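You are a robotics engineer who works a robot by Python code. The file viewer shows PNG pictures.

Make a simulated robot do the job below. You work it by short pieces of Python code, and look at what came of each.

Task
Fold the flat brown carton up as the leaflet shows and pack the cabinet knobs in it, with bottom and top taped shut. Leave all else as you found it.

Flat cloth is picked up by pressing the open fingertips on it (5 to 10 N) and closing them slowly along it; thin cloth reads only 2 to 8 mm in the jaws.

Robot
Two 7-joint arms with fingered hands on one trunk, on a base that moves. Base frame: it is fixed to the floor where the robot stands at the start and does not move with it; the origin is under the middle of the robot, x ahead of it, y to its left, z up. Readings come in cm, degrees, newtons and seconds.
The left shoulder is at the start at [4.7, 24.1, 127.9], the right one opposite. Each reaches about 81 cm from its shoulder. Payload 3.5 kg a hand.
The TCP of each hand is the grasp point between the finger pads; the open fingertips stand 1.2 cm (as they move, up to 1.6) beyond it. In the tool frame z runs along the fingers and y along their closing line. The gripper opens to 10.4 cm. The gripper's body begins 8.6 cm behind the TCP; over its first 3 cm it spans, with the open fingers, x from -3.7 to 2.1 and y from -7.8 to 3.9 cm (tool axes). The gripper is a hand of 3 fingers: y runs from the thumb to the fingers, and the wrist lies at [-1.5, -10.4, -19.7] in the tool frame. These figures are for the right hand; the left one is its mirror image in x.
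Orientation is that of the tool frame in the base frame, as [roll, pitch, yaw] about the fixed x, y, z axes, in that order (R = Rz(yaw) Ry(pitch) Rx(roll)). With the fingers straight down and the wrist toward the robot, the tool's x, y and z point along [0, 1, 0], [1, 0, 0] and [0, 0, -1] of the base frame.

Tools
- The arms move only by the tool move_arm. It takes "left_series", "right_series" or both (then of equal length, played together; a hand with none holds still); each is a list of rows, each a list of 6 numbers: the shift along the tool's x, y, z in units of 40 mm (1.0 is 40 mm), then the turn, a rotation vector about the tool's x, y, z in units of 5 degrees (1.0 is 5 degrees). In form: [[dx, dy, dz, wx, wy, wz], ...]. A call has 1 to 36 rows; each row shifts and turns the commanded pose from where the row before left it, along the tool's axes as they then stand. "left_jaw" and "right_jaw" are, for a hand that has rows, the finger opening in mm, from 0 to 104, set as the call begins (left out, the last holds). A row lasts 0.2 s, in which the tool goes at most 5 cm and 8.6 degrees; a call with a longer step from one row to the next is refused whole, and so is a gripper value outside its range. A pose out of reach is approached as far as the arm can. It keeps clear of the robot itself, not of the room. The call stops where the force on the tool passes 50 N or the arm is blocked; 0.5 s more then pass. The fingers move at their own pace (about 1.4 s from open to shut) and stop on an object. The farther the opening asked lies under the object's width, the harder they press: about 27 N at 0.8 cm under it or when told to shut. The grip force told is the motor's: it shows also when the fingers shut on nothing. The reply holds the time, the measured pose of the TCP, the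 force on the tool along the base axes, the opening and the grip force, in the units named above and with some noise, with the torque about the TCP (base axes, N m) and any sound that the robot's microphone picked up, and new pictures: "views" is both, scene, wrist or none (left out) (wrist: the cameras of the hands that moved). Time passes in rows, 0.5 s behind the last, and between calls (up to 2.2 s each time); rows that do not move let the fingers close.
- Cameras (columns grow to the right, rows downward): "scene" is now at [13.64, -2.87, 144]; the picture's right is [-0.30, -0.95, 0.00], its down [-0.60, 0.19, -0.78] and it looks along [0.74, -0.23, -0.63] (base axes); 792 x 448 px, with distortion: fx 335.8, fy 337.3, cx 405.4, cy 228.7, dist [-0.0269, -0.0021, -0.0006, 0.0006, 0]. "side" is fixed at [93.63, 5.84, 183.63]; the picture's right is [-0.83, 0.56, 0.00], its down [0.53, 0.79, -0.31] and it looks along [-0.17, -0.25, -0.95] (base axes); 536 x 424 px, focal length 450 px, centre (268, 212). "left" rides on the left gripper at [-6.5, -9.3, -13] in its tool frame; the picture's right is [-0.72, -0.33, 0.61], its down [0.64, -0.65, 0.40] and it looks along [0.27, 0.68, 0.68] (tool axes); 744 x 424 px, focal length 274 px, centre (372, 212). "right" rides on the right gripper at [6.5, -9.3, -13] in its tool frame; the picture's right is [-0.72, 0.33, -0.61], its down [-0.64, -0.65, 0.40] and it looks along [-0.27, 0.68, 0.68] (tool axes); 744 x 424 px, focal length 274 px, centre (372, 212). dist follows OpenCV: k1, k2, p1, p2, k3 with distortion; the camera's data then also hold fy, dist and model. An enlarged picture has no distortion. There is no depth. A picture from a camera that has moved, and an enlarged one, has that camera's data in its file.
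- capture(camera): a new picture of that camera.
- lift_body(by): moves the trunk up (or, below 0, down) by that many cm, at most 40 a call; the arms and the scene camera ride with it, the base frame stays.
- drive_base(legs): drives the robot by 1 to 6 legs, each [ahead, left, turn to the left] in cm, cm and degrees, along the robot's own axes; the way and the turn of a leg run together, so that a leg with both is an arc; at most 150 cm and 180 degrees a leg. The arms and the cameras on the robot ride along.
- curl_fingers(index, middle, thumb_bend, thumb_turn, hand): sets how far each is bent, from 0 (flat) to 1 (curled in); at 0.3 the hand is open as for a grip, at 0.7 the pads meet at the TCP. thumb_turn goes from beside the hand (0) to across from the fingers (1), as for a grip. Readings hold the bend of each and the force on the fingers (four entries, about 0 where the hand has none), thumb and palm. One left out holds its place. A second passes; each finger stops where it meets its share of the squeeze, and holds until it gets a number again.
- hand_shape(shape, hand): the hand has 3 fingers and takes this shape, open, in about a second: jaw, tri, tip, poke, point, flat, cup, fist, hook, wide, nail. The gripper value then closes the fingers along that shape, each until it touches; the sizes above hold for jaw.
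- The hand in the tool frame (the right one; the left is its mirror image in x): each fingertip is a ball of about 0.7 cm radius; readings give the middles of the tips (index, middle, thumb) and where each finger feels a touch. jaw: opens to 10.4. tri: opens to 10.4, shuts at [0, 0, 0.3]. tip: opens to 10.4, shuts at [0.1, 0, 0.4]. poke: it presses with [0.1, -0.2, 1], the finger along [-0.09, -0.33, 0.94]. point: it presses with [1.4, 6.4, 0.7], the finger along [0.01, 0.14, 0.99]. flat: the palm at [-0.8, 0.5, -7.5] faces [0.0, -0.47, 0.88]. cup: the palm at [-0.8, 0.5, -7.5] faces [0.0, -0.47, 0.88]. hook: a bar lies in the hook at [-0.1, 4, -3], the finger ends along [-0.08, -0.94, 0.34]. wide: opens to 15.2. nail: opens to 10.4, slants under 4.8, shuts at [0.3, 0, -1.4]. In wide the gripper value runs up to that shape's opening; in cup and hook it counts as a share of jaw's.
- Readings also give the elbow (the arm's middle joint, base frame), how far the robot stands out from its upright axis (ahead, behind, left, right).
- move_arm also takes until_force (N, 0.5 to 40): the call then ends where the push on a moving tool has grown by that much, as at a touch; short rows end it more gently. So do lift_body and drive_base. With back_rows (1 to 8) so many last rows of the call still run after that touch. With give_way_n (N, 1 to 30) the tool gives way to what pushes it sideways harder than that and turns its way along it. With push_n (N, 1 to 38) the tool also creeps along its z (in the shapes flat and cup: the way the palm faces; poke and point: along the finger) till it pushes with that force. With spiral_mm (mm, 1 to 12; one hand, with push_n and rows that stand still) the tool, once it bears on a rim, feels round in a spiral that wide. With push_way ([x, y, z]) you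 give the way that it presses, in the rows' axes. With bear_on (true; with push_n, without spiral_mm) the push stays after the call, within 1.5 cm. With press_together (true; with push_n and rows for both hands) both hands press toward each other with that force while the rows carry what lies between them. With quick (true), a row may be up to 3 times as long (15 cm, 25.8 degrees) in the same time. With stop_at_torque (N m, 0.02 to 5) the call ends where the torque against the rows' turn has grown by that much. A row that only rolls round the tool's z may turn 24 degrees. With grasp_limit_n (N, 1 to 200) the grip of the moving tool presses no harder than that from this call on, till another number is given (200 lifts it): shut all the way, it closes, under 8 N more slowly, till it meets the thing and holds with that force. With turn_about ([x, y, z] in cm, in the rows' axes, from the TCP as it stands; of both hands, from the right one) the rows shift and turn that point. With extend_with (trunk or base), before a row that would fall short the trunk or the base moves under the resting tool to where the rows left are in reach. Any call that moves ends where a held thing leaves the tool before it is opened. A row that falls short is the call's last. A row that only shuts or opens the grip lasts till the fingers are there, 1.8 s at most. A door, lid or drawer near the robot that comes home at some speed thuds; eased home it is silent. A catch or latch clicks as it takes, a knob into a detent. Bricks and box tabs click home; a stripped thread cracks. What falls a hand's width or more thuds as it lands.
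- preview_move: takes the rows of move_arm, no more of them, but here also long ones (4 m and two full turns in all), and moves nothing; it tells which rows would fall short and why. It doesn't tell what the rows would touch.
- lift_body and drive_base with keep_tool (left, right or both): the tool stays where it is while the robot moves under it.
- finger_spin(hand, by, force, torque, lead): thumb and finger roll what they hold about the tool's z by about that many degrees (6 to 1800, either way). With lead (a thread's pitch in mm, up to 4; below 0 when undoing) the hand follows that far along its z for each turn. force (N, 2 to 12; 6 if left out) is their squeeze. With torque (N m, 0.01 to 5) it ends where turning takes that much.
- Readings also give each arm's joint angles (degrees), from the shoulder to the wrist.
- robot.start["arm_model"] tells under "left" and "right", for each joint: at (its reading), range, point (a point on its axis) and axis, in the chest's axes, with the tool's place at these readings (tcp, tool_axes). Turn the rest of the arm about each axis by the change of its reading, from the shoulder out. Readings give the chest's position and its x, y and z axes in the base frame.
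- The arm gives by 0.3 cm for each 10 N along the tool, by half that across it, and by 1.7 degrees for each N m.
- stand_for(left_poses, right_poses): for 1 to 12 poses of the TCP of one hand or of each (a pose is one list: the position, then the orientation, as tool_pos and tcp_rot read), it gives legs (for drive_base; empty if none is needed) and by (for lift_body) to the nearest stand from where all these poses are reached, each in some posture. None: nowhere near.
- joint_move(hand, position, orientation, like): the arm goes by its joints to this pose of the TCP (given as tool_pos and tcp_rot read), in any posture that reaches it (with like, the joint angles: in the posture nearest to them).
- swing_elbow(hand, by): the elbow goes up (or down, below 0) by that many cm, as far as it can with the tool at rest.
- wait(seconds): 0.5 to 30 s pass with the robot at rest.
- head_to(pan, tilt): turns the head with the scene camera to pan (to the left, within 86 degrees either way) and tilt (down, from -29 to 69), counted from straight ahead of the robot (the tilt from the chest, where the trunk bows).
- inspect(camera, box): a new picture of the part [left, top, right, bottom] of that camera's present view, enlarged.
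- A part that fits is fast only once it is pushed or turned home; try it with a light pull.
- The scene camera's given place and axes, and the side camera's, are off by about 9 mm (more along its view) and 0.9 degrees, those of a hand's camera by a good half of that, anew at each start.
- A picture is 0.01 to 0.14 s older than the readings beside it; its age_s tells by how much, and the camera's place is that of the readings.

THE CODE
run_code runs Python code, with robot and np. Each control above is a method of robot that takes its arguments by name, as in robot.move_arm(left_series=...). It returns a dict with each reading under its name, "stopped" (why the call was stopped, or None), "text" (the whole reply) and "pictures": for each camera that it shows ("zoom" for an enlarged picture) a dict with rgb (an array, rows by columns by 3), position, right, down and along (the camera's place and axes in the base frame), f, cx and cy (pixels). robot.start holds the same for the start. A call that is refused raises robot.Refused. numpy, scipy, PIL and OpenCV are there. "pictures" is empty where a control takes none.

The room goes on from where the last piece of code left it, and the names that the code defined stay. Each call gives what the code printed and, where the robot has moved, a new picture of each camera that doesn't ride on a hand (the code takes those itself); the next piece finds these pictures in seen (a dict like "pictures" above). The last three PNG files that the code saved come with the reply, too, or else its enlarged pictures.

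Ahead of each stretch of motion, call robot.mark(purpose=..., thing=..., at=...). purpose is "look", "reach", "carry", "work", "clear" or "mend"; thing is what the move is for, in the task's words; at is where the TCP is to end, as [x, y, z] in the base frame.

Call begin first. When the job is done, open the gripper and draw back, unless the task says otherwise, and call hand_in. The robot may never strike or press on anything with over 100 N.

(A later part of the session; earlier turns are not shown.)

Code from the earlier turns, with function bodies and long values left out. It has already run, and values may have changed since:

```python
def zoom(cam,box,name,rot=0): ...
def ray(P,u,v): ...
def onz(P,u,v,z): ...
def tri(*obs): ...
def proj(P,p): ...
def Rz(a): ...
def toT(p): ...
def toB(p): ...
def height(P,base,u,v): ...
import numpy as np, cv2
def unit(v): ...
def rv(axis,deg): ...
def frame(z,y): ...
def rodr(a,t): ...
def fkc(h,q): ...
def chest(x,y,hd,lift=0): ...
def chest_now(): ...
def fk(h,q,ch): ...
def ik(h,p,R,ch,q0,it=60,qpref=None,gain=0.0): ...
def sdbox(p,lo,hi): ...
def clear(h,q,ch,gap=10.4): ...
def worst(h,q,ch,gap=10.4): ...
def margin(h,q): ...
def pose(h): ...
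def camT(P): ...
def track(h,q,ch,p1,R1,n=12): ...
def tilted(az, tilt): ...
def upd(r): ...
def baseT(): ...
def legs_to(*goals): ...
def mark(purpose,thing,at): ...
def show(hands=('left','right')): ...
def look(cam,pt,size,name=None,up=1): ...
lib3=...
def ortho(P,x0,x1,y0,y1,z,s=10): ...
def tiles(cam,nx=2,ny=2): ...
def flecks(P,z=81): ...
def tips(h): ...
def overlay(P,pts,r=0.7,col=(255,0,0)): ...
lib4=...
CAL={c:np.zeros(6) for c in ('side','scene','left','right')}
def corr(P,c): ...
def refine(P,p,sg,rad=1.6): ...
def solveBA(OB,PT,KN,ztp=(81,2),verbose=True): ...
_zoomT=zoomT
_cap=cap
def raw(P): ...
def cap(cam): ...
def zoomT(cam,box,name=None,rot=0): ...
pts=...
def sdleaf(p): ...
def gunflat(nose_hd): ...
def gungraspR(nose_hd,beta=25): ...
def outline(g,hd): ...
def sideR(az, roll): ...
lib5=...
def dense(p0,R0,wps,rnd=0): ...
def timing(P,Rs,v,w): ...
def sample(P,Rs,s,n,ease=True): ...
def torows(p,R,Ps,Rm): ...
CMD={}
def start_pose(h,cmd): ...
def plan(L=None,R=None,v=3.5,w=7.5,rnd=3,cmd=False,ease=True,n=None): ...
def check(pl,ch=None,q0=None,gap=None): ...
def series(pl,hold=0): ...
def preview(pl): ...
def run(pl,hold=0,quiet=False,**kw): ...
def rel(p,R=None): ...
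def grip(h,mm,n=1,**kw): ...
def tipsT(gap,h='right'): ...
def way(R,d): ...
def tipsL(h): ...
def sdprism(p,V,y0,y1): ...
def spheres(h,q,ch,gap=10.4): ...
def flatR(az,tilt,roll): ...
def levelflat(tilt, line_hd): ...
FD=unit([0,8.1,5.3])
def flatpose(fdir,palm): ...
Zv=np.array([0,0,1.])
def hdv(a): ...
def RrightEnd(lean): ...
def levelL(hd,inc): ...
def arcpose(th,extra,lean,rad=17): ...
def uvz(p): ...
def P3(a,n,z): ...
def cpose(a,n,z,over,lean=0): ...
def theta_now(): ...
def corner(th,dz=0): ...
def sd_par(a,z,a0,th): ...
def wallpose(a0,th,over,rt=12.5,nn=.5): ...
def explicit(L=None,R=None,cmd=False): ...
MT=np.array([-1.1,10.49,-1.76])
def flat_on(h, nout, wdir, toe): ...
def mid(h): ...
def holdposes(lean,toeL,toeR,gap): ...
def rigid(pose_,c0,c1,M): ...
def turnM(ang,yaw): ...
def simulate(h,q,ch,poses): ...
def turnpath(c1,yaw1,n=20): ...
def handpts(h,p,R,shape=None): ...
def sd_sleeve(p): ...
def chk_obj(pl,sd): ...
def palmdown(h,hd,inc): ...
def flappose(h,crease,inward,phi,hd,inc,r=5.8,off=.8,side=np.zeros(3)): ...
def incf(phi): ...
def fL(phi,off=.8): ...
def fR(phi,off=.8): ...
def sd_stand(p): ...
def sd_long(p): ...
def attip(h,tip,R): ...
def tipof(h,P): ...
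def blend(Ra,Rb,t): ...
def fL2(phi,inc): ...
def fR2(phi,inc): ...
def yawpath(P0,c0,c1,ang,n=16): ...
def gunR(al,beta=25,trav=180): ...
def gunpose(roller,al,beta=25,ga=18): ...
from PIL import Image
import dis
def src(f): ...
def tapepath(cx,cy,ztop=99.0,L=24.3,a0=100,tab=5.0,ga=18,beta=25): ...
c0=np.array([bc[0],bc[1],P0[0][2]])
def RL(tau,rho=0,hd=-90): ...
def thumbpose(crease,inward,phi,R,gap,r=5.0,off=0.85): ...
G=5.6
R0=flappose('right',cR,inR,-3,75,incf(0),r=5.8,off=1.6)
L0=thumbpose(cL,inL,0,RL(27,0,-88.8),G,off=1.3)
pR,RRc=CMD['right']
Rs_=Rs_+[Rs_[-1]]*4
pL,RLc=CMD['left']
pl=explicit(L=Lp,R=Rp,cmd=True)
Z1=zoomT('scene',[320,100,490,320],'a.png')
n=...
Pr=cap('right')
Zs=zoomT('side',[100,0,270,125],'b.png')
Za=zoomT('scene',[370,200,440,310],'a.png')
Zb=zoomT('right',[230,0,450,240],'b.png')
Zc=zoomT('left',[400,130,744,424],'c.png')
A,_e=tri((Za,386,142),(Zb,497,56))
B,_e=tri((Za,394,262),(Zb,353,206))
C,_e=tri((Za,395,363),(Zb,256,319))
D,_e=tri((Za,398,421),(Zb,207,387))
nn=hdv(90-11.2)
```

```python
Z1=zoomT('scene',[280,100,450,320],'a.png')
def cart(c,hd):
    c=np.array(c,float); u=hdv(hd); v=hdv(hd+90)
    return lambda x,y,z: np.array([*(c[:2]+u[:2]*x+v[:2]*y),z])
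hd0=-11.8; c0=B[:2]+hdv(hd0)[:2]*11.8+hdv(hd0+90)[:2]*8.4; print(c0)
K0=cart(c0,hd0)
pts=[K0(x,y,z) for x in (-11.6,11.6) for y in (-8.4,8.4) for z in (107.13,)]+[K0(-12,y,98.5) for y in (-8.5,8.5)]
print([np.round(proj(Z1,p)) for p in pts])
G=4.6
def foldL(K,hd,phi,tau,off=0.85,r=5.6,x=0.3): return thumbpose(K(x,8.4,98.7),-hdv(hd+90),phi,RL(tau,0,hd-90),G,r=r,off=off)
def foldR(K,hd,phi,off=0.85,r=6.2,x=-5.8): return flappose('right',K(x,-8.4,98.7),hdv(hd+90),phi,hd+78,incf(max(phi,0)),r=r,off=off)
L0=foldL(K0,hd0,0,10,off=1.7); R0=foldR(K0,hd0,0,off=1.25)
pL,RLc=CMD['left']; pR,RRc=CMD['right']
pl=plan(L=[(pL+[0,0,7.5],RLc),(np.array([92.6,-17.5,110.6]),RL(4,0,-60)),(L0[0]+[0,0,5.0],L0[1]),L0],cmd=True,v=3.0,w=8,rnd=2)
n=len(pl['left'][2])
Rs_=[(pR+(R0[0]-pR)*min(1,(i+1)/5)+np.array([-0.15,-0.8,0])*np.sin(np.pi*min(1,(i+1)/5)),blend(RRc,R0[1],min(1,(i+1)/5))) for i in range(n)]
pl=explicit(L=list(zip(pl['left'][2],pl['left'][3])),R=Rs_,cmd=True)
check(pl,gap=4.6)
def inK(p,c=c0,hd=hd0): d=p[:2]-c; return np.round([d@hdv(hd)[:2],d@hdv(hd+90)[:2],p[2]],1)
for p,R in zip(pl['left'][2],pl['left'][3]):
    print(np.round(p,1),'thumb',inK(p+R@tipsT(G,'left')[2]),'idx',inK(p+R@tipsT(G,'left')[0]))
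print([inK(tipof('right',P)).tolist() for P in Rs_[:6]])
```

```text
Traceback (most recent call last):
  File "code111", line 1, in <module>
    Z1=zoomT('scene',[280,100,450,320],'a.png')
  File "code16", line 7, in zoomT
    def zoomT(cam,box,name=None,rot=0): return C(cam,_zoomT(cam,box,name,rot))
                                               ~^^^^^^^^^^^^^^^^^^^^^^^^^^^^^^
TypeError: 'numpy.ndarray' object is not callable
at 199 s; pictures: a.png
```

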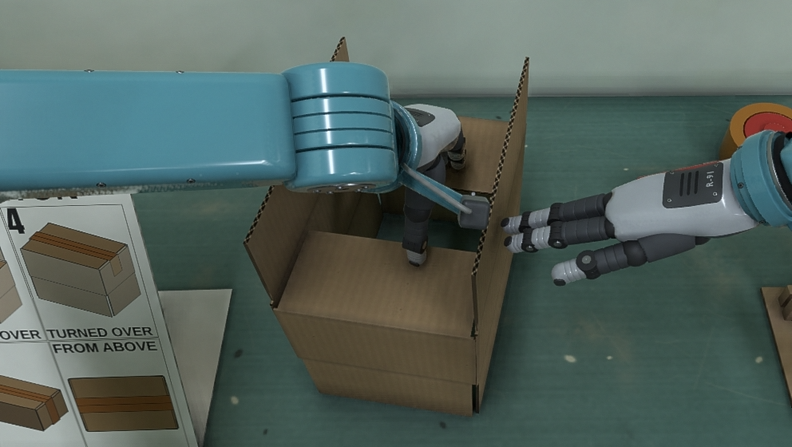

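```python
import types,gc
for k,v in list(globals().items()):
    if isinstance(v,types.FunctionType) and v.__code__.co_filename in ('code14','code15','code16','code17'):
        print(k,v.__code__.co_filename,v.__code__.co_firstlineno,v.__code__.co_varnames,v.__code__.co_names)
print([o for o in gc.get_objects() if isinstance(o,types.FunctionType) and o.__name__=='C'])
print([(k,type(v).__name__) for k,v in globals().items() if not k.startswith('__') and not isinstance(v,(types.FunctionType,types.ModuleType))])
# which of my helpers use single-letter globals
for k,v in list(globals().items()):
    if isinstance(v,types.FunctionType) and v.__code__.co_filename.startswith('code'):
        gl={i.argval for i in dis.get_instructions(v) if i.opname=='LOAD_GLOBAL'}
        s=[g for g in gl if len(g)<=2 and g not in ('np','fk','ik','rv','Rz','Zv','ST')]
        if s: print(k,s)
```

```text
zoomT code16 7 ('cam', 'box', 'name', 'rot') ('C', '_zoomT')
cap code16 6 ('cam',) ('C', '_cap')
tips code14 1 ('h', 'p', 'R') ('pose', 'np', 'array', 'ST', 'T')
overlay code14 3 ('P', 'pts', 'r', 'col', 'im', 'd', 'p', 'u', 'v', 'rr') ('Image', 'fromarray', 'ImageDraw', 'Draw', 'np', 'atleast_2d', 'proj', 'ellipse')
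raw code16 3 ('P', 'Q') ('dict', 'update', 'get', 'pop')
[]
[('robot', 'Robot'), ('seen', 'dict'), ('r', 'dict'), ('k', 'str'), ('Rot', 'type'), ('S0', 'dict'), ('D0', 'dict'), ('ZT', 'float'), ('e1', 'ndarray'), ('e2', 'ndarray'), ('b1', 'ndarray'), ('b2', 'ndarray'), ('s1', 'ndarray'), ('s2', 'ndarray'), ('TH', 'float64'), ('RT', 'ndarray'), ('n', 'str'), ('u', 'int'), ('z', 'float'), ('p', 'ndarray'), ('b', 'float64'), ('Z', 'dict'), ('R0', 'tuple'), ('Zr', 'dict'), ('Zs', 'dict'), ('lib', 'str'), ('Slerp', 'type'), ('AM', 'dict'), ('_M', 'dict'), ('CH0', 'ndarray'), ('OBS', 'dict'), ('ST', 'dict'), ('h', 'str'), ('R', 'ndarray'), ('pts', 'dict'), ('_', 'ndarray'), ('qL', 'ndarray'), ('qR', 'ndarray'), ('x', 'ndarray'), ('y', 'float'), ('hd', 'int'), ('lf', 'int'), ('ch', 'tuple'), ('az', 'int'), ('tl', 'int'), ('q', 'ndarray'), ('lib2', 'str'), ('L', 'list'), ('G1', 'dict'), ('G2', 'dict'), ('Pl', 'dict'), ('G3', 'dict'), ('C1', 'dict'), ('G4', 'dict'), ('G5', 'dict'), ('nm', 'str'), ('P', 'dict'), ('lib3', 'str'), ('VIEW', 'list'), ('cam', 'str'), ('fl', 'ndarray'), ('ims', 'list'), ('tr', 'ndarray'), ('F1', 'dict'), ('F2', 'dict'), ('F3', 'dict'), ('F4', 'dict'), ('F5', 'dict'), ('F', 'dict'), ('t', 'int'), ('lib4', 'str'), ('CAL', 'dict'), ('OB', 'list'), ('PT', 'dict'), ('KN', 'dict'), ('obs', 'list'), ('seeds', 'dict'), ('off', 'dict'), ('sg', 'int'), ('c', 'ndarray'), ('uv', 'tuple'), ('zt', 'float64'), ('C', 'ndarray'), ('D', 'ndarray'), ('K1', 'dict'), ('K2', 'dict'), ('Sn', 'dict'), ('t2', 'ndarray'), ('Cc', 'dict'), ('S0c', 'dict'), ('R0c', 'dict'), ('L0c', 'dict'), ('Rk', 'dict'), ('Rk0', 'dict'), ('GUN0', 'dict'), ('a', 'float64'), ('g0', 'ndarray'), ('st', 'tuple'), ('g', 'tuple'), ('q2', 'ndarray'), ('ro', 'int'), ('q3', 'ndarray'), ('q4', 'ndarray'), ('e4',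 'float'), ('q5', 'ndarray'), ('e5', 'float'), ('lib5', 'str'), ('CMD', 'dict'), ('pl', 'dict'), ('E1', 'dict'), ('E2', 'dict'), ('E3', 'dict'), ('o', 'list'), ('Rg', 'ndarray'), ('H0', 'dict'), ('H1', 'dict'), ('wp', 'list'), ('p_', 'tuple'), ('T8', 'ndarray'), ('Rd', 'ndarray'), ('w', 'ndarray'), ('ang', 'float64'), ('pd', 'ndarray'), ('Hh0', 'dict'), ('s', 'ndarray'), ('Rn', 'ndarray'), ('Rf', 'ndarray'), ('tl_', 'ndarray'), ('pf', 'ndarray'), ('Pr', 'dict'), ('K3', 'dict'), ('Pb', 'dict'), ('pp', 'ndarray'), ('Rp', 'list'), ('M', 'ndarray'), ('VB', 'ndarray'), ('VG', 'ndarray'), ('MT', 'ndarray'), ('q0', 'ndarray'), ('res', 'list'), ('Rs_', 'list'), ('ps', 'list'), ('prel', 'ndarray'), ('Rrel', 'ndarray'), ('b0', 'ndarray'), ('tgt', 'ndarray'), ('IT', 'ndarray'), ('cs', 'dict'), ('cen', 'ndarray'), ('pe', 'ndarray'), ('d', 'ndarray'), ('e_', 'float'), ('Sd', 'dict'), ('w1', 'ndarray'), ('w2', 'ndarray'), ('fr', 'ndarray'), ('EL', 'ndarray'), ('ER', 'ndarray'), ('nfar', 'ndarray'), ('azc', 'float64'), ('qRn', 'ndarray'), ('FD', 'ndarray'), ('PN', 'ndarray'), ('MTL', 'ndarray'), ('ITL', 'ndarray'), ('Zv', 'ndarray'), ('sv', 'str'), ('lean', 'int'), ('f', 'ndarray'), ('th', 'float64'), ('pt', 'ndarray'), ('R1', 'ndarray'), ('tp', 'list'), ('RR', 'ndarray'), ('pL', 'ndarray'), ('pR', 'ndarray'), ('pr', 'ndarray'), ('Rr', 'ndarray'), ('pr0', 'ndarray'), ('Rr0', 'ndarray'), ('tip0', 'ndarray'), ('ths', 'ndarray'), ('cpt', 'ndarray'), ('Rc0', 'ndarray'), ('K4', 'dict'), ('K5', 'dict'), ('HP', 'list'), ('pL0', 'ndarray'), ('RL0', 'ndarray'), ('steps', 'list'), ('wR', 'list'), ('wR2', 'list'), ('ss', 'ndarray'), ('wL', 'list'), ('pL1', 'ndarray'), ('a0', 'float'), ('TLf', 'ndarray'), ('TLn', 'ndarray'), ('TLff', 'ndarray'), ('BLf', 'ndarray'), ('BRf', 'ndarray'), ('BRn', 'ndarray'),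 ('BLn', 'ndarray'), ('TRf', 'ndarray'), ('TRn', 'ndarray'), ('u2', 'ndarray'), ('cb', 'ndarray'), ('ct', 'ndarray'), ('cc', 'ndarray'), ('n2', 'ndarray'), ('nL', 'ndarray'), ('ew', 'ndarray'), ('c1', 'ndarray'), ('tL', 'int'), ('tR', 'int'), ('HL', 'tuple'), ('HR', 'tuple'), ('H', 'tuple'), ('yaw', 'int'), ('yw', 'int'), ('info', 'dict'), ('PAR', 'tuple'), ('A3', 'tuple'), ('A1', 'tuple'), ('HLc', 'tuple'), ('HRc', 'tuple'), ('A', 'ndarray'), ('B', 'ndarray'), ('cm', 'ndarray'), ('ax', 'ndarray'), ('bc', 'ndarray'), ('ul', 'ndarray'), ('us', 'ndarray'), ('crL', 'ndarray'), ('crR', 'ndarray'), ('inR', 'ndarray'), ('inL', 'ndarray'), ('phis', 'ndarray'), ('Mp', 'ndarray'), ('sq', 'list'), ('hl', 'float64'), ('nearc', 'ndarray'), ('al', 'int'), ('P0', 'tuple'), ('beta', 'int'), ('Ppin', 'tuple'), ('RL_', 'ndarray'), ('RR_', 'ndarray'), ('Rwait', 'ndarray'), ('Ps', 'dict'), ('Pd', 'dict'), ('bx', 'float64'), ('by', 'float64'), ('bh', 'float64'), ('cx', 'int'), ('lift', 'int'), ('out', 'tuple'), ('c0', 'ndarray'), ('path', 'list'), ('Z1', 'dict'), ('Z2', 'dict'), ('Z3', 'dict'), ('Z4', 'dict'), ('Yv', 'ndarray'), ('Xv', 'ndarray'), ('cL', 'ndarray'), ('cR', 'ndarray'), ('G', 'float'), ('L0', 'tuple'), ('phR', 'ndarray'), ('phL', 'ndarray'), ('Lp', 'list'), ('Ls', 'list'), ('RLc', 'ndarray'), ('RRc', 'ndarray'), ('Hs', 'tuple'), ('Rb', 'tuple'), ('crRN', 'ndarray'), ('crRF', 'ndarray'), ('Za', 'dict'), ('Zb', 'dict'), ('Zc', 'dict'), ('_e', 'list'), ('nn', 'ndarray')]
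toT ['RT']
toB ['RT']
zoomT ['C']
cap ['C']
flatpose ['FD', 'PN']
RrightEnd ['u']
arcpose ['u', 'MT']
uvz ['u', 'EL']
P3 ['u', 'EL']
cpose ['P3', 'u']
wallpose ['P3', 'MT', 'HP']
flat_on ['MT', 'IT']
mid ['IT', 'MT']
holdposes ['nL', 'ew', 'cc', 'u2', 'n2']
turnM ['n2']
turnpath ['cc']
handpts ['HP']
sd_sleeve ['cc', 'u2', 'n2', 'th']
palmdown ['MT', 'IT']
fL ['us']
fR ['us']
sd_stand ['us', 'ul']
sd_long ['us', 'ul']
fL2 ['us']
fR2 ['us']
at 199 s; pictures: none, as the robot has not moved
```

```python
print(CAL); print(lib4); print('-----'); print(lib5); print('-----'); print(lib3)
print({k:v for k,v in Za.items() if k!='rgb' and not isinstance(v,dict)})
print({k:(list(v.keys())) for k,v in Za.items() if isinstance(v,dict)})
dis.dis(raw)
```

```text
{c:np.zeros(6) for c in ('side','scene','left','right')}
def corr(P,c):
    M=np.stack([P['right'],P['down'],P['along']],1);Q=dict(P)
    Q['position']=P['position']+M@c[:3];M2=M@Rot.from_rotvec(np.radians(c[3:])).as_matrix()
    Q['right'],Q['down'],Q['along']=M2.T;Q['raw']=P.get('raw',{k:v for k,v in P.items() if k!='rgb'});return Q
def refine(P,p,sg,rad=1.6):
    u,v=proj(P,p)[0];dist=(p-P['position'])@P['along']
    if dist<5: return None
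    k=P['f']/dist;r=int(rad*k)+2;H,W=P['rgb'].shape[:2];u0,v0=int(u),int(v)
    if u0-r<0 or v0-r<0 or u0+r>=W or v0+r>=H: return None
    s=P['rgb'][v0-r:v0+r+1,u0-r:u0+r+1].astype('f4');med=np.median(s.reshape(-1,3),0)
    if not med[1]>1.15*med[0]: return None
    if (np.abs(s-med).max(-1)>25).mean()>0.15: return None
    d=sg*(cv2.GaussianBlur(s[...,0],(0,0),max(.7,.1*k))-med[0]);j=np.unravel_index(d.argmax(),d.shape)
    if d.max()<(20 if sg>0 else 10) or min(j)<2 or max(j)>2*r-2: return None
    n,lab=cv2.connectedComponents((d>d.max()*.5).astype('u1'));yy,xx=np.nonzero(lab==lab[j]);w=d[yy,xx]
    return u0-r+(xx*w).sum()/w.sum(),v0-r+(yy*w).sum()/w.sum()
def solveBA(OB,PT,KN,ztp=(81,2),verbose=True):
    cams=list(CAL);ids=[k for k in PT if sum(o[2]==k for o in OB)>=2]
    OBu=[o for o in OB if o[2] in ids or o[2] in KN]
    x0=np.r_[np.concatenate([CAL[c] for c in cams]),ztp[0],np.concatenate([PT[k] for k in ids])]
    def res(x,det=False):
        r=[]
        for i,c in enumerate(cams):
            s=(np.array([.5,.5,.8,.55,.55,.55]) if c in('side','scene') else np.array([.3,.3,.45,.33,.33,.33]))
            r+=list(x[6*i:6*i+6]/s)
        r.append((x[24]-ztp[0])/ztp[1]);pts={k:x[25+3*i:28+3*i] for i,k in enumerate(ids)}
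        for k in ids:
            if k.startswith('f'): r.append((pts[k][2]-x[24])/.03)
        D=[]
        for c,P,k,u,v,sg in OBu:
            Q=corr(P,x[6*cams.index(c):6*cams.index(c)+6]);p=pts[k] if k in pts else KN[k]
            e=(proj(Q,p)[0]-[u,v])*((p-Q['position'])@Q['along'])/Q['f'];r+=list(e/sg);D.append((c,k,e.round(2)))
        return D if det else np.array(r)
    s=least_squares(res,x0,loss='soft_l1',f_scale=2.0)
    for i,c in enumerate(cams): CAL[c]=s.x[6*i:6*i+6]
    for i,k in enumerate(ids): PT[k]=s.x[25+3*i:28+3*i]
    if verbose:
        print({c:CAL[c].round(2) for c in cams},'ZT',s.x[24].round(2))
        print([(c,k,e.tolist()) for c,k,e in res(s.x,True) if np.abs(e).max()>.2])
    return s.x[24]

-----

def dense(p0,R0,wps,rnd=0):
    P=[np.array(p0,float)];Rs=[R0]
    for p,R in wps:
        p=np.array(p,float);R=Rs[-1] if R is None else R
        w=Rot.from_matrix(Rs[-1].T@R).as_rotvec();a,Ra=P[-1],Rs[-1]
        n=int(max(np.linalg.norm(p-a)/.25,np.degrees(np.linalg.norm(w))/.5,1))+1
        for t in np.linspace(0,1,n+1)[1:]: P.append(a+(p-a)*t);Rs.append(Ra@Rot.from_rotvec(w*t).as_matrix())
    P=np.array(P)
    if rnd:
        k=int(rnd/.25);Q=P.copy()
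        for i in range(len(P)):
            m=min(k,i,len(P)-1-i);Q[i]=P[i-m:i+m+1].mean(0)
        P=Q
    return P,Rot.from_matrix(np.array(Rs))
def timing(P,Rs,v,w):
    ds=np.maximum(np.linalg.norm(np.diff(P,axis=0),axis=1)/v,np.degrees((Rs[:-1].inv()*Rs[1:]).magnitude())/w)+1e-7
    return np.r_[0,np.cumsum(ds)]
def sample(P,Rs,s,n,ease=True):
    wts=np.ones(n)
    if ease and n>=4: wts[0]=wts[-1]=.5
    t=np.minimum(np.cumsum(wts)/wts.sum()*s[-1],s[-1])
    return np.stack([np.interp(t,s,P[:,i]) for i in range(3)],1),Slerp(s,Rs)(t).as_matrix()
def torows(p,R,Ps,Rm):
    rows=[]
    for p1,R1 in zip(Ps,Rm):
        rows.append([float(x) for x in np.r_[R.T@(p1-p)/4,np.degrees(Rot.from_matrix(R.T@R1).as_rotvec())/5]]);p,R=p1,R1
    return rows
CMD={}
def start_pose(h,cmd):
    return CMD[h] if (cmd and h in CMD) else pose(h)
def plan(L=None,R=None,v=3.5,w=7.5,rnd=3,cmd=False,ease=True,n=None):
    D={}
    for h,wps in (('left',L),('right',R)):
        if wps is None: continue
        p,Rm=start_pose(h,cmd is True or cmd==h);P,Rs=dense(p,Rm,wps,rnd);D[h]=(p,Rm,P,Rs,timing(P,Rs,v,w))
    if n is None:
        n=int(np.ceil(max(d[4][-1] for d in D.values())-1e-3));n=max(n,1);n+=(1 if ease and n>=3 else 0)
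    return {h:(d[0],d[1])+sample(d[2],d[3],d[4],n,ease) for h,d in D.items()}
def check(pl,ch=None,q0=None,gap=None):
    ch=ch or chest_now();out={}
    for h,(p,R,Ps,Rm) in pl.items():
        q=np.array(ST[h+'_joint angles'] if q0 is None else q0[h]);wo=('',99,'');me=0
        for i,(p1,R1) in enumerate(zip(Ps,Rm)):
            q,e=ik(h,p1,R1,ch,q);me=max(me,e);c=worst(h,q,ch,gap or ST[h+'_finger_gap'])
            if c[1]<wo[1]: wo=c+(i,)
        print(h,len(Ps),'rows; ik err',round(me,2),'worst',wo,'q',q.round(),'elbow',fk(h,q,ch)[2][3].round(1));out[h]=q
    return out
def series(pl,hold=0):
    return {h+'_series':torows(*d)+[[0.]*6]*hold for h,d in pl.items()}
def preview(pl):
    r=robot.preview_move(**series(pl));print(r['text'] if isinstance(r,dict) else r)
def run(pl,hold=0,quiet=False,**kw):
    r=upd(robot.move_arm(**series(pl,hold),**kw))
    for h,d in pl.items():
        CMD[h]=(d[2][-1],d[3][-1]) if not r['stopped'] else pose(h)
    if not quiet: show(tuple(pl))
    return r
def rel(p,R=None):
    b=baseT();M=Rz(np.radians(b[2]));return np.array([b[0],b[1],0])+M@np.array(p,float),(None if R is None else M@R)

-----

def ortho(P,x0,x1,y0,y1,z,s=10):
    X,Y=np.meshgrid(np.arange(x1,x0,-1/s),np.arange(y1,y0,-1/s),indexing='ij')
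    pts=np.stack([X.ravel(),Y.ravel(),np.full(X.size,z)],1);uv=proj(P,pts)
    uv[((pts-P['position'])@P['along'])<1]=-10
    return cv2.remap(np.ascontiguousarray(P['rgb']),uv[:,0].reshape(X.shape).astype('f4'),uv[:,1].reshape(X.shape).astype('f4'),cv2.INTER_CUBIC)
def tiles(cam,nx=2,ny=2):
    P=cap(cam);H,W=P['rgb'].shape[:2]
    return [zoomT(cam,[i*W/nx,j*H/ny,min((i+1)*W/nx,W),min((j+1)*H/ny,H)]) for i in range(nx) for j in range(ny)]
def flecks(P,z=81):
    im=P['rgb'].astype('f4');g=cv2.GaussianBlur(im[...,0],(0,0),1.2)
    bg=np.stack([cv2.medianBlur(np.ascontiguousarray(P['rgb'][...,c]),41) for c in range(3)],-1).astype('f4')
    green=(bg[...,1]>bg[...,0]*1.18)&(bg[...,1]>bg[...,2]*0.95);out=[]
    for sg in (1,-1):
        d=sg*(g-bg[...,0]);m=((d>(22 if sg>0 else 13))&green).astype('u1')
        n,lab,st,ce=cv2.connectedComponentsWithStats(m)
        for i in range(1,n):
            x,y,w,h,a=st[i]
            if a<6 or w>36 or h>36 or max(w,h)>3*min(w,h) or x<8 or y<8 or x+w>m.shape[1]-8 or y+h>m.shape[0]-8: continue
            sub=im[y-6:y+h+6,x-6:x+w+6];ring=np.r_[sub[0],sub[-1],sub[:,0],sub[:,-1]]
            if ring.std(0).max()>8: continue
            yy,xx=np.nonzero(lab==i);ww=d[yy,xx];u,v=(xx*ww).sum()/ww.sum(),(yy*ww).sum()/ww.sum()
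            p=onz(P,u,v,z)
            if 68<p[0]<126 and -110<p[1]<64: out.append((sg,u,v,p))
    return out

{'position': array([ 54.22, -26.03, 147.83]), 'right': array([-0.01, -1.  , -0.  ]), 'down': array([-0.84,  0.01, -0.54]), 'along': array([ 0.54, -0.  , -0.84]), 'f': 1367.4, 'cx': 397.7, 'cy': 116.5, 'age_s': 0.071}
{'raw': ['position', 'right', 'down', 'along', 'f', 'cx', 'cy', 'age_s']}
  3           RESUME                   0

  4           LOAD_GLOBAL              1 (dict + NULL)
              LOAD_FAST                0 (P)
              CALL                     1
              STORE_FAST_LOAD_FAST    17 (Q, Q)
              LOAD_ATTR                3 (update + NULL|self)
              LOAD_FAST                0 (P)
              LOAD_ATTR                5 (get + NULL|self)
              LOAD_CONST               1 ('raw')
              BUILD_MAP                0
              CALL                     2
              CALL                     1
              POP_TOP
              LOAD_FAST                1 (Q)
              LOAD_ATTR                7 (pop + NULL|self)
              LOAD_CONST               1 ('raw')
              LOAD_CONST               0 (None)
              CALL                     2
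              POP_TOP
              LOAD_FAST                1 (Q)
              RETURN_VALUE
at 199 s; pictures: none, as the robot has not moved
```

```python
def cap(cam): return corr(_cap(cam),CAL[cam])
def zoomT(cam,box,name=None,rot=0): return corr(_zoomT(cam,box,name,rot),CAL[cam])
for Zx,c_ in ((Za,'scene'),(Zb,'right'),(Zc,'left'),(Zs,'side')):
    Q=corr(raw(Zx),CAL[c_]); print(c_,np.abs(Q['position']-Zx['position']).max(),np.abs(Q['along']-Zx['along']).max())
Z1=zoomT('scene',[280,100,450,320],'a.png')
def cart(c,hd):
    c=np.array(c,float); u=hdv(hd); v=hdv(hd+90)
    return lambda x,y,z: np.array([*(c[:2]+u[:2]*x+v[:2]*y),z])
hd0=-11.8; c0=B[:2]+hdv(hd0)[:2]*11.8+hdv(hd0+90)[:2]*8.4; print(c0)
K0=cart(c0,hd0)
pts=[K0(x,y,z) for x in (-11.6,11.6) for y in (-8.4,8.4) for z in (107.13,)]+[K0(-12,y,98.5) for y in (-8.5,8.5)]
print([np.round(proj(Z1,p)).tolist() for p in pts])
G=4.6
def foldL(K,hd,phi,tau,off=0.85,r=5.6,x=0.3): return thumbpose(K(x,8.4,98.7),-hdv(hd+90),phi,RL(tau,0,hd-90),G,r=r,off=off)
def foldR(K,hd,phi,off=0.85,r=6.2,x=-5.8): return flappose('right',K(x,-8.4,98.7),hdv(hd+90),phi,hd+78,incf(max(phi,0)),r=r,off=off)
L0=foldL(K0,hd0,0,10,off=1.7); R0=foldR(K0,hd0,0,off=1.25)
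pL,RLc=CMD['left']; pR,RRc=CMD['right']
pl=plan(L=[(pL+[0,0,7.5],RLc),(np.array([92.6,-17.5,110.6]),RL(4,0,-60)),(L0[0]+[0,0,5.0],L0[1]),L0],cmd=True,v=3.0,w=8,rnd=2)
n=len(pl['left'][2])
Rs_=[(pR+(R0[0]-pR)*min(1,(i+1)/5)+np.array([-0.15,-0.8,0])*np.sin(np.pi*min(1,(i+1)/5)),blend(RRc,R0[1],min(1,(i+1)/5))) for i in range(n)]
pl=explicit(L=list(zip(pl['left'][2],pl['left'][3])),R=Rs_,cmd=True)
check(pl,gap=4.6)
def inK(p,c=c0,hd=hd0): d=p[:2]-c; return np.round([d@hdv(hd)[:2],d@hdv(hd+90)[:2],p[2]],1)
for p,R in zip(pl['left'][2],pl['left'][3]):
    print(np.round(p,1),'thumb',inK(p+R@tipsT(G,'left')[2]),'idx',inK(p+R@tipsT(G,'left')[0]))
print([inK(tipof('right',P)).tolist() for P in Rs_[:6]])
```

```text
scene 0.0 0.0
right 0.0 0.0
left 0.0 0.0
side 0.0 0.0
[ 92.29 -20.29]
[[[477.0, 278.0]], [[251.0, 239.0]], [[529.0, 58.0]], [[346.0, 34.0]], [[478.0, 338.0]], [[277.0, 302.0]]]
left 16 rows; ik err 0.01 worst ('leaf', 7.5, 'cam', 15) q [ 78.  17. -83.  47. 126. -77. -88.] elbow [ 71.8   7.7 126.9]
right 16 rows; ik err 0.0 worst ('rack', 13.3, 'wrist', 4) q [  5.  51. -25. 124.  69. -45. -21.] elbow [ 56.5 -71.8 114.2]
[ 92.3 -21.8 100.1] thumb [-2.7 -1.3 99.9] idx [ 3.3 -2.3 99.7]
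[ 92.3 -21.8 103.1] thumb [ -2.7  -1.3 102.8] idx [  3.3  -2.3 102.6]
[ 92.3 -21.7 106. ] thumb [ -2.7  -1.1 105.7] idx [  3.3  -2.2 105.5]
[ 92.4 -21.  107. ] thumb [ -2.8  -0.  106.7] idx [  3.   -1.9 106.6]
[ 92.4 -20.2 107.8] thumb [ -2.7   1.1 107.4] idx [  2.7  -1.5 107.4]
[ 92.5 -19.5 108.6] thumb [ -2.7   2.2 108.2] idx [  2.4  -1.1 108.2]
[ 92.5 -18.7 109.3] thumb [ -2.6   3.3 108.9] idx [  2.   -0.7 109. ]
[ 92.6 -18.  110.1] thumb [ -2.4   4.4 109.7] idx [  1.6  -0.2 109.8]
[ 92.7 -17.2 110.6] thumb [ -2.1   5.4 110.1] idx [  1.2   0.3 110.3]
[ 93.  -16.4 110.5] thumb [ -1.7   6.5 109.9] idx [  0.9   1.  110.3]
[ 93.2 -15.6 110.4] thumb [ -1.2   7.5 109.8] idx [  0.6   1.7 110.3]
[ 93.5 -14.9 110.3] thumb [ -0.7   8.4 109.6] idx [  0.3   2.4 110.2]
[ 93.8 -14.1 110.2] thumb [ -0.2   9.3 109.4] idx [ -0.    3.3 110.2]
[ 94.  -13.4 109.5] thumb [  0.3  10.  108.7] idx [ -0.3   4.  109.6]
[ 94.1 -13.3 106.6] thumb [  0.3  10.1 105.8] idx [ -0.3   4.1 106.6]
[ 94.1 -13.3 105.1] thumb [  0.3  10.1 104.3] idx [ -0.3   4.1 105.2]
[[-4.3, -10.5, 103.3], [-4.6, -10.6, 103.7], [-5.0, -10.5, 104.1], [-5.4, -10.2, 104.5], [-5.8, -9.7, 104.9], [-5.8, -9.7, 104.9]]
at 201 s; pictures: a.png
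```

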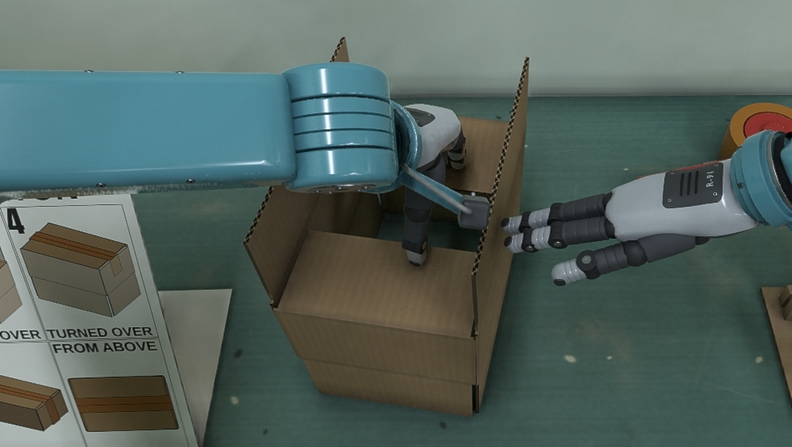

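```python
mark('mend','carton',L0[0])
r=run(pl,left_jaw=46)
print([inK(t).tolist() for t in tips('left')],[inK(t).tolist() for t in tips('right')])
Z1=zoomT('scene',[280,100,450,320],'a.png')
```

```text
t 204.3 stopped: None base [ 43.6 -26.5   7.5] chest z 133.97
left p [ 93.85 -13.75 105.27] z [-0.04 -0.18 -0.98] y [-0.21 -0.96  0.18] F [-0.4  0.7  0.4] M [ 0.01 -0.01 -0.01] gap 4.63 grip 0.0
   q [ 77.  17. -81.  48. 124. -78. -88.] elbow [ 72.    7.6 126.6] ff [0.0, 0.0, 0.0, 0.0, 0.8, 0.0] ('leaf', 7.6, 'cam')
right p [ 80.46 -36.16  99.86] z [ 0.05  0.3  -0.95] y [0.42 0.86 0.29] F [ 0.5 -1.  -0.5] M [ 0.01 -0.01 -0.01] gap 0.0 grip 0.0
   q [  6.  51. -26. 125.  68. -46. -20.] elbow [ 57.  -71.4 113.8] ff [0.0, 0.8, 0.1, 0.0, 0.1, 0.0] ('rack', 13.6, 'wrist')
  > left joints allow a turn about the tool's z of: [10.0, -50.0]
  > right joints allow a turn about the tool's z of: [100.0, -250.0]
  > left_touch: [-, -, [-0.02, -2.38, 0.43]]
  > right_touch: [-, [-0.7, 11.1, -1.68], -]
[[-0.4, 3.6, 105.4], [1.3, 3.7, 105.4], [0.2, 9.8, 104.4]] [[-7.2, -9.6, 105.0], [-4.8, -9.2, 104.3], [-10.8, -13.2, 106.4]]
at 204 s; pictures: scene, side, a.png
```

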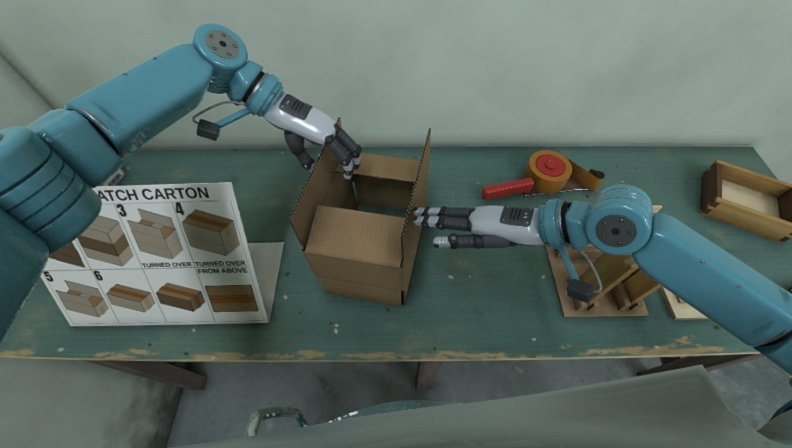

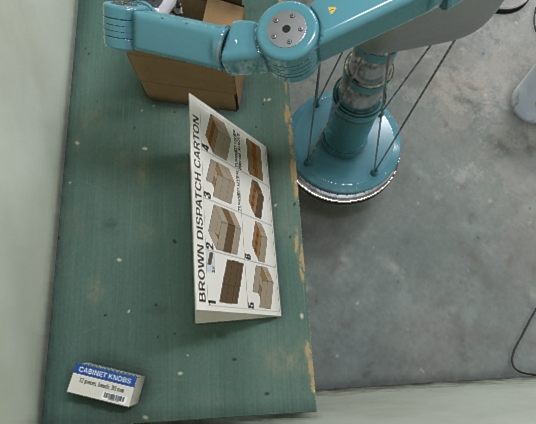

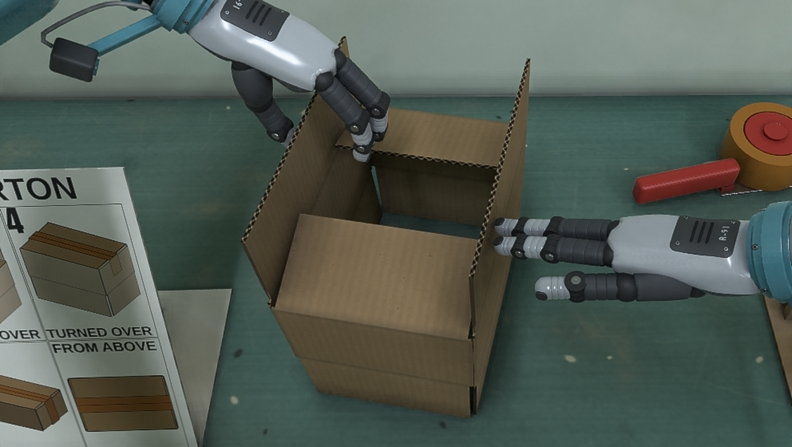

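```python
cT=np.array([92.4,-25.7]); Lp=[];Rp=[]
for s in (0.5,1.0):
    Lp.append(foldL(K0,hd0,0,10,off=1.7-0.85*s)); Rp.append(foldR(K0,hd0,0,off=1.25-0.85*s))
for s in (1-np.cos(np.linspace(0,np.pi,9)[1:]))/2:
    hd_=hd0*(1-s); K_=cart(c0+(cT-c0)*s,hd_)
    Lp.append(foldL(K_,hd_,0,10+12*s,off=0.85)); Rp.append(foldR(K_,hd_,0,off=0.4))
pl=explicit(L=Lp,R=Rp,cmd=True); check(pl,gap=4.6)
mark('mend','carton',Lp[-1][0])
r=run(pl)
K1=cart(cT,0)
def inK(p,c=None,hd=0):
    c=cT if c is None else c
    d=p[:2]-c; return np.round([d@hdv(hd)[:2],d@hdv(hd+90)[:2],p[2]],1).tolist()
print([inK(t) for t in tips('left')],[inK(t) for t in tips('right')])
Z1=zoomT('scene',[320,100,490,320],'a.png')
```

```text
left 10 rows; ik err 0.0 worst ('leaf', 7.6, 'cam', 0) q [ 70.  23. -77.  65. 127. -59. -77.] elbow [ 69.5  10.6 123.6]
right 10 rows; ik err 0.01 worst ('rack', 10.9, 'wrist', 8) q [ 13.  55. -23. 107. 100. -56. -54.] elbow [ 58.9 -73.  116.5]
t 206.8 stopped: None base [ 43.6 -26.5   7.5] chest z 134.29
left p [ 92.55 -19.38 105.7 ] z [-0.   -0.38 -0.93] y [-0.   -0.93  0.38] F [ 1.5  5.4 -0.9] M [ 0.08 -0.08  0.02] gap 4.54 grip 0.0
   q [ 70.  23. -77.  65. 127. -59. -77.] elbow [ 69.3  10.8 124.1] ff [0.0, 0.0, 0.1, 0.1, 5.3, 0.0] ('leaf', 8.7, 'wrist')
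right p [ 84.03 -42.8  100.21] z [-0.01  0.32 -0.95] y [0.24 0.92 0.3 ] F [-2.3 -5.2  1.9] M [ 0.4  -0.15  0.08] gap 0.0 grip 0.1
   q [ 12.  55. -23. 107.  99. -56. -54.] elbow [ 59.  -72.6 116.7] ff [0.0, 5.4, 0.0, 0.0, 0.0, 0.1] ('rack', 11.0, 'wrist')
  > left joints allow a turn about the tool's z of: [40.0, -40.0]
  > right joints allow a turn about the tool's z of: [120.0, -160.0]
  > left_touch: [-, -, [-0.04, -2.64, 0.53]]
  > right_touch: [-, [-0.63, 11.4, -1.88], -]
[[-0.4, 3.3, 106.5], [1.3, 3.4, 106.5], [0.1, 9.1, 104.2]] [[-7.1, -8.8, 105.5], [-4.9, -8.2, 105.2], [-10.8, -12.4, 106.8]]
at 207 s; pictures: scene, side, a.png
```

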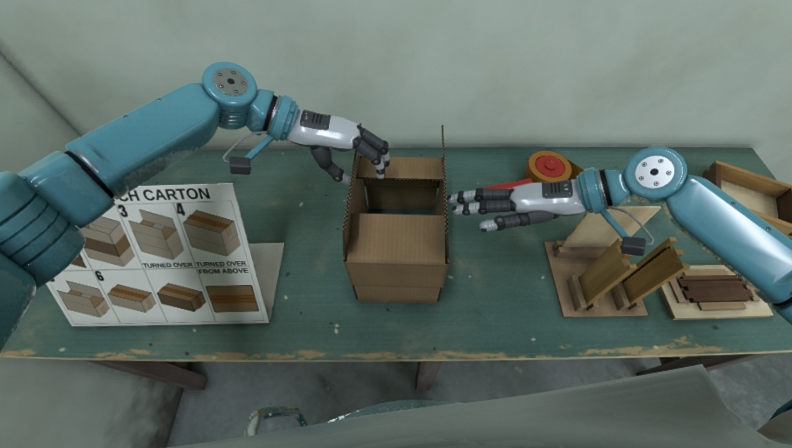

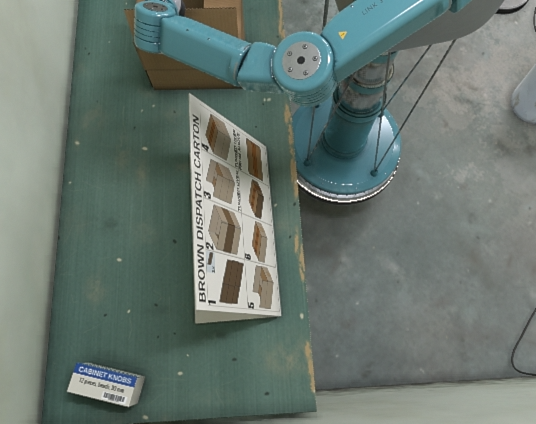

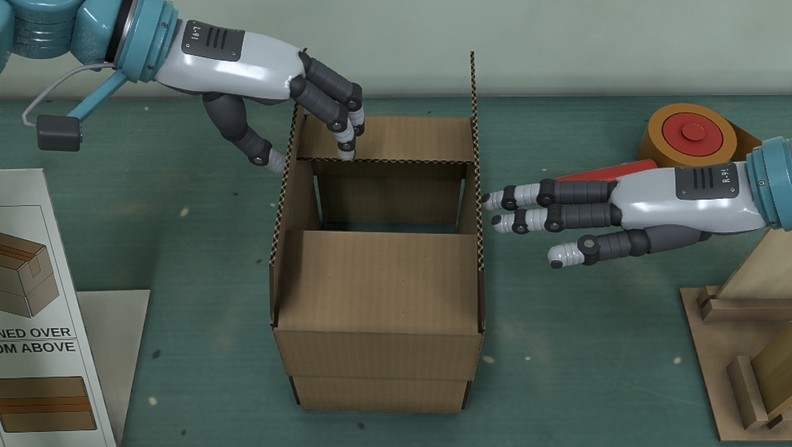

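```python
for n,(u,v),z in [('RF',(473,52),107.05),('RN',(482,271),107.05),('LN',(272,264),107.05),('crLN',(273,329),98.5),('crRN',(484,334),98.5),('crRF',(474,118),98.5),('botLN',(302,409),80.05),('botRN',(462,412),80.05)]:
    print(n,np.round(onz(Z1,u,v,z),2))
a_=onz(Z1,273,329,98.5); b_=onz(Z1,484,334,98.5); f_=onz(Z1,474,118,98.5)
hd1=np.degrees(np.arctan2(*(f_-b_)[[1,0]])); c1=((a_+f_)/2)[:2]; print(c1,hd1)
# keep the contact points where they are along the carton
xL=inK(tips('left')[2],c1,hd1)[0]; xR=inK(tipof('right',CMD['right']),c1,hd1)[0]; print(xL,xR)
K1=cart(c1,hd1)
print(inK(foldL(K1,hd1,0,22,x=xL)[0]),inK(CMD['left'][0]),inK(foldR(K1,hd1,0,x=xR)[0]),inK(CMD['right'][0]))
```

```text
RF [102.91 -33.27 107.05]
RN [ 79.85 -32.3  107.05]
LN [ 80.58 -17.35 107.05]
crLN [ 79.8  -16.19  98.5 ]
crRN [ 79.18 -33.3   98.5 ]
crRF [103.26 -34.19  98.5 ]
botLN [ 79.97 -16.37  80.05]
botRN [ 79.49 -33.01  80.05]
[ 91.53 -25.19] -2.1157439657690476
0.7 -4.6
[0.1, 7.0, 105.7] [0.3, 6.6, 105.7] [-8.6, -16.9, 100.1] [-8.2, -17.2, 100.1]
at 207 s; pictures: none, as the robot has not moved
```

```python
Lp=[];Rp=[]
dL=CMD['left'][0]-foldL(K1,hd1,0,22,x=xL)[0]; dR=CMD['right'][0]-foldR(K1,hd1,0,x=xR)[0]
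for s in np.linspace(0,1,13)[1:]:
    a=foldL(K1,hd1,4+31*s,22+2*s,x=xL); b=foldR(K1,hd1,4+35*s,x=xR)
    Lp.append(a); Rp.append(b)
print(np.round(Lp[0][0]-CMD['left'][0],2),np.round(Rp[0][0]-CMD['right'][0],2))
pl=explicit(L=Lp,R=Rp,cmd=True)
mark('work','carton',Lp[-1][0])
r=run(pl,until_force=13)
print([inK(t,c1,hd1) for t in tips('left')],[inK(t,c1,hd1) for t in tips('right')])
Z1=zoomT('scene',[320,100,490,320],'a.png')
```

```text
[-0.25 -0.16  0.07] [-0.22  0.94  0.28]
t 208.3 stopped: stopped in row 4 (right hand): the force on the tool changed by as much as was asked; the commanded pose now lies on the row's line, as far along as the tool got base [ 43.6 -26.5   7.5] chest z 134.29
left p [ 92.43 -18.94 105.83] z [-0.01 -0.37 -0.93] y [-0.03 -0.93  0.37] F [ 2.9 10.9 -0.9] M [ 0.15 -0.04 -0.08] gap 4.49 grip 0.0
   q [ 70.  23. -77.  63. 127. -62. -78.] elbow [ 69.6  10.6 123.8] ff [0.1, 0.0, 0.1, 0.0, 10.5, 0.0] ('leaf', 8.5, 'cam')
right p [ 84.01 -41.97 100.64] z [ 0.03  0.3  -0.95] y [0.27 0.92 0.3 ] F [ -3.1 -10.3   2.2] M [ 0.64 -0.2  -0.08] gap 0.0 grip 0.0
   q [ 12.  56. -23. 111.  95. -53. -49.] elbow [ 58.6 -73.3 116.7] ff [0.1, 10.9, 0.1, 0.1, 0.0, 0.0] ('rack', 12.0, 'wrist')
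  > left joints allow a turn about the tool's z of: [40.0, -40.0]
  > right joints allow a turn about the tool's z of: [120.0, -160.0]
  > stopped in row 4 (right hand): the force on the tool changed by as much as was asked; the commanded pose now lies on the row's line, as far along as the tool got
  > left_touch: [-, -, [0.04, -2.45, 0.58]]
  > right_touch: [-, [-0.79, 11.02, -1.4], -]
[[0.1, 3.2, 106.6], [1.8, 3.3, 106.6], [0.6, 8.9, 104.5]] [[-5.8, -8.7, 105.8], [-3.4, -8.4, 105.2], [-9.5, -12.3, 107.1]]
at 208 s; pictures: scene, side, a.png
```

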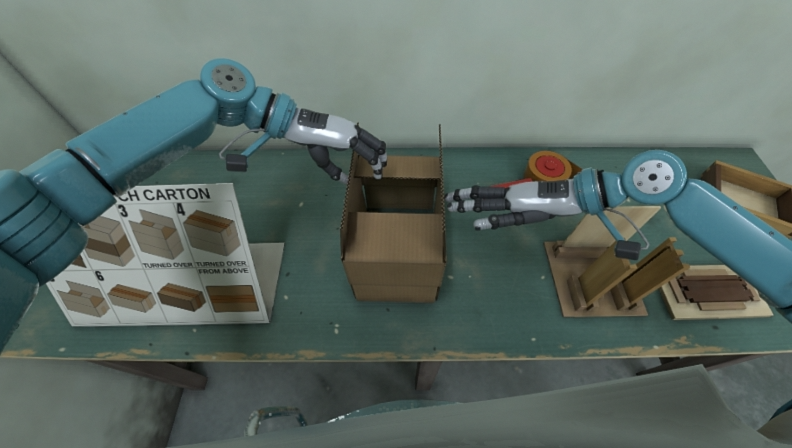

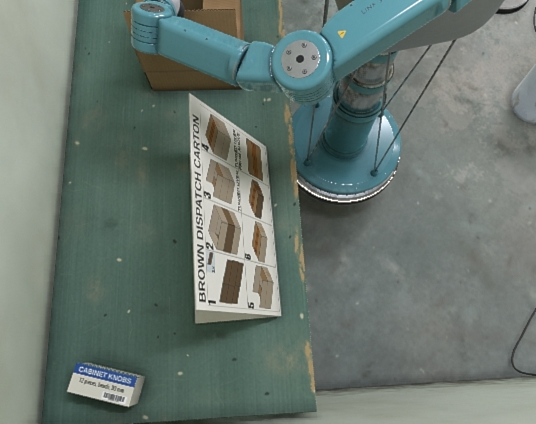

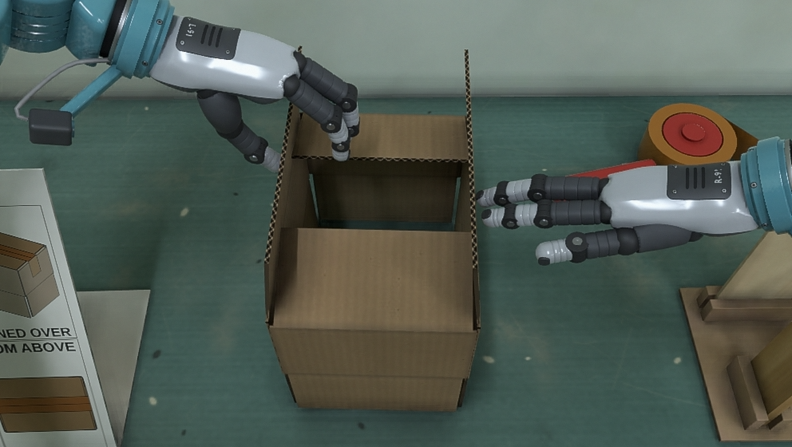

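```python
a_=onz(Z1,267,326,98.5); b_=onz(Z1,478,331,98.5); f_=onz(Z1,469,116,98.5)
hd1=np.degrees(np.arctan2(*(f_-b_)[[1,0]])); c1=((a_+f_)/2)[:2]; print(c1,hd1)
K1=cart(c1,hd1)
def edgeR(K,hd,phi,d=1.7,delta=0.0,inc=4,x=-2.5,fh=80):
    t=np.radians(phi); E=K(x,-8.4+8.45*np.sin(t),98.68+8.45*np.cos(t))
    R=palmdown('right',hd+fh,inc); i=np.radians(inc)
    f=hdv(hd+fh)*np.cos(i)-Zv*np.sin(i); nu=hdv(hd+fh)*np.sin(i)+Zv*np.cos(i)
    return attip('right',E+d*f+(0.8-delta)*nu,R)
R0=edgeR(K1,hd1,0,delta=-0.5); print(R0[0],inK(tipof('right',R0),c1,hd1),np.round(R0[1]@FD,2))
pL,RLc=CMD['left']; pR,RRc=CMD['right']
Hs=(K1(0.1,3.8,99.1),RL(0,0,hd1-10))
pl=plan(L=[(pL+np.array([0,0.2,1.2]),RLc),(K1(0.6,5.6,109.8),RL(5,0,-58)),(K1(0.1,3.8,109.5),RL(0,0,hd1-13)),(Hs[0]+[0,0,3.2],Hs[1])],cmd=True,v=2.6,w=8,rnd=2)
Ls=list(zip(pl['left'][2],pl['left'][3]))+[(Hs[0]+[0,0,d],Hs[1]) for d in (1.8,0.7,0.1,0)]
n=len(Ls)
t0=tipof('right',CMD['right'])
wr=[(pR+np.array([0,-1.6,0]),RRc),attip('right',K1(-3.5,-10.2,109.0),blend(RRc,R0[1],0.5)),(R0[0]+[0,0,0.9],R0[1]),R0]
pr=plan(R=wr,cmd=True,rnd=1,n=n-4,ease=False)
Rs_=[(pR+np.array([0,-0.9,0]),RRc),(pR+np.array([0,-1.6,0]),RRc)]+[P for P in list(zip(pr['right'][2],pr['right'][3]))[2:]]
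Rs_+= [Rs_[-1]]*(n-len(Rs_))
pl=explicit(L=Ls,R=Rs_,cmd=True); check(pl,gap=10.4)
for a,b in zip(Ls,Rs_):
    print('thumb',inK(a[0]+a[1]@tipsT(10.4,'left')[2],c1,hd1),'idx',inK(a[0]+a[1]@tipsT(10.4,'left')[0],c1,hd1),'| R mid',inK(b[0]+b[1]@MT,c1,hd1),'R cam',np.round(b[0]+b[1]@np.array([6.5,-9.3,-13]),1))
```

```text
[ 91.8  -24.67] -2.069978295734954
[ 86.44 -38.45 102.01] [-2.2, -6.6, 108.3] [ 0.21  0.98 -0.07]
left 19 rows; ik err 0.01 worst ('leaf', 9.5, 'cam', 0) q [  87.   14. -113.   94.   42.  -55.   83.] elbow [ 72.8   6.6 130.2]
right 19 rows; ik err 0.01 worst ('rack', 9.5, 'wrist', 14) q [ 17.  46. -23.  99. 107. -58. -57.] elbow [ 60.7 -69.5 113.8]
thumb [0.3, 11.3, 104.5] idx [-0.1, 0.3, 108.7] | R mid [-3.6, -9.6, 105.4] R cam [ 74.9 -53.6 110.6]
thumb [-0.3, 11.4, 105.5] idx [0.6, 0.1, 109.2] | R mid [-3.6, -10.3, 105.4] R cam [ 74.9 -54.3 110.6]
thumb [-0.9, 11.3, 106.4] idx [1.4, 0.0, 109.4] | R mid [-3.4, -10.1, 106.1] R cam [ 75.2 -54.3 111. ]
thumb [-1.6, 11.1, 107.3] idx [2.1, 0.0, 109.6] | R mid [-3.1, -10.1, 106.7] R cam [ 75.5 -54.4 111.3]
thumb [-2.2, 10.8, 108.2] idx [2.8, 0.2, 109.8] | R mid [-2.9, -10.0, 107.4] R cam [ 75.8 -54.5 111.7]
thumb [-2.7, 10.4, 108.9] idx [3.4, 0.3, 109.9] | R mid [-2.6, -9.9, 108.1] R cam [ 76.2 -54.5 112. ]
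thumb [-3.4, 9.6, 109.1] idx [4.0, 0.4, 109.9] | R mid [-2.4, -9.7, 108.6] R cam [ 76.5 -54.4 112.2]
thumb [-4.1, 8.8, 109.1] idx [4.5, 0.6, 109.7] | R mid [-2.1, -9.3, 109.0] R cam [ 76.8 -54.1 112.2]
thumb [-4.6, 7.9, 109.1] idx [5.0, 0.9, 109.6] | R mid [-1.9, -8.8, 109.1] R cam [ 77.1 -53.7 112. ]
thumb [-5.1, 6.9, 109.2] idx [5.3, 1.2, 109.4] | R mid [-1.7, -8.3, 109.1] R cam [ 77.3 -53.2 111.8]
thumb [-5.4, 5.9, 109.2] idx [5.6, 1.6, 109.3] | R mid [-1.5, -7.8, 109.1] R cam [ 77.6 -52.8 111.6]
thumb [-5.7, 5.1, 108.1] idx [5.7, 1.9, 108.0] | R mid [-1.4, -7.3, 109.2] R cam [ 77.8 -52.3 111.3]
thumb [-5.7, 5.0, 105.7] idx [5.8, 2.0, 105.6] | R mid [-1.2, -6.8, 109.1] R cam [ 78.1 -51.9 111. ]
thumb [-5.7, 4.9, 103.2] idx [5.8, 2.1, 103.2] | R mid [-1.0, -6.3, 108.9] R cam [ 78.3 -51.5 110.6]
thumb [-5.7, 4.8, 102.0] idx [5.8, 2.2, 102.0] | R mid [-1.0, -6.2, 108.3] R cam [ 78.3 -51.4 110. ]
thumb [-5.7, 4.8, 100.6] idx [5.8, 2.2, 100.6] | R mid [-1.0, -6.2, 108.3] R cam [ 78.3 -51.4 110. ]
thumb [-5.7, 4.8, 99.5] idx [5.8, 2.2, 99.5] | R mid [-1.0, -6.2, 108.3] R cam [ 78.3 -51.4 110. ]
thumb [-5.7, 4.8, 98.9] idx [5.8, 2.2, 98.9] | R mid [-1.0, -6.2, 108.3] R cam [ 78.3 -51.4 110. ]
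thumb [-5.7, 4.8, 98.8] idx [5.8, 2.2, 98.8] | R mid [-1.0, -6.2, 108.3] R cam [ 78.3 -51.4 110. ]
at 208 s; pictures: none, as the robot has not moved
```

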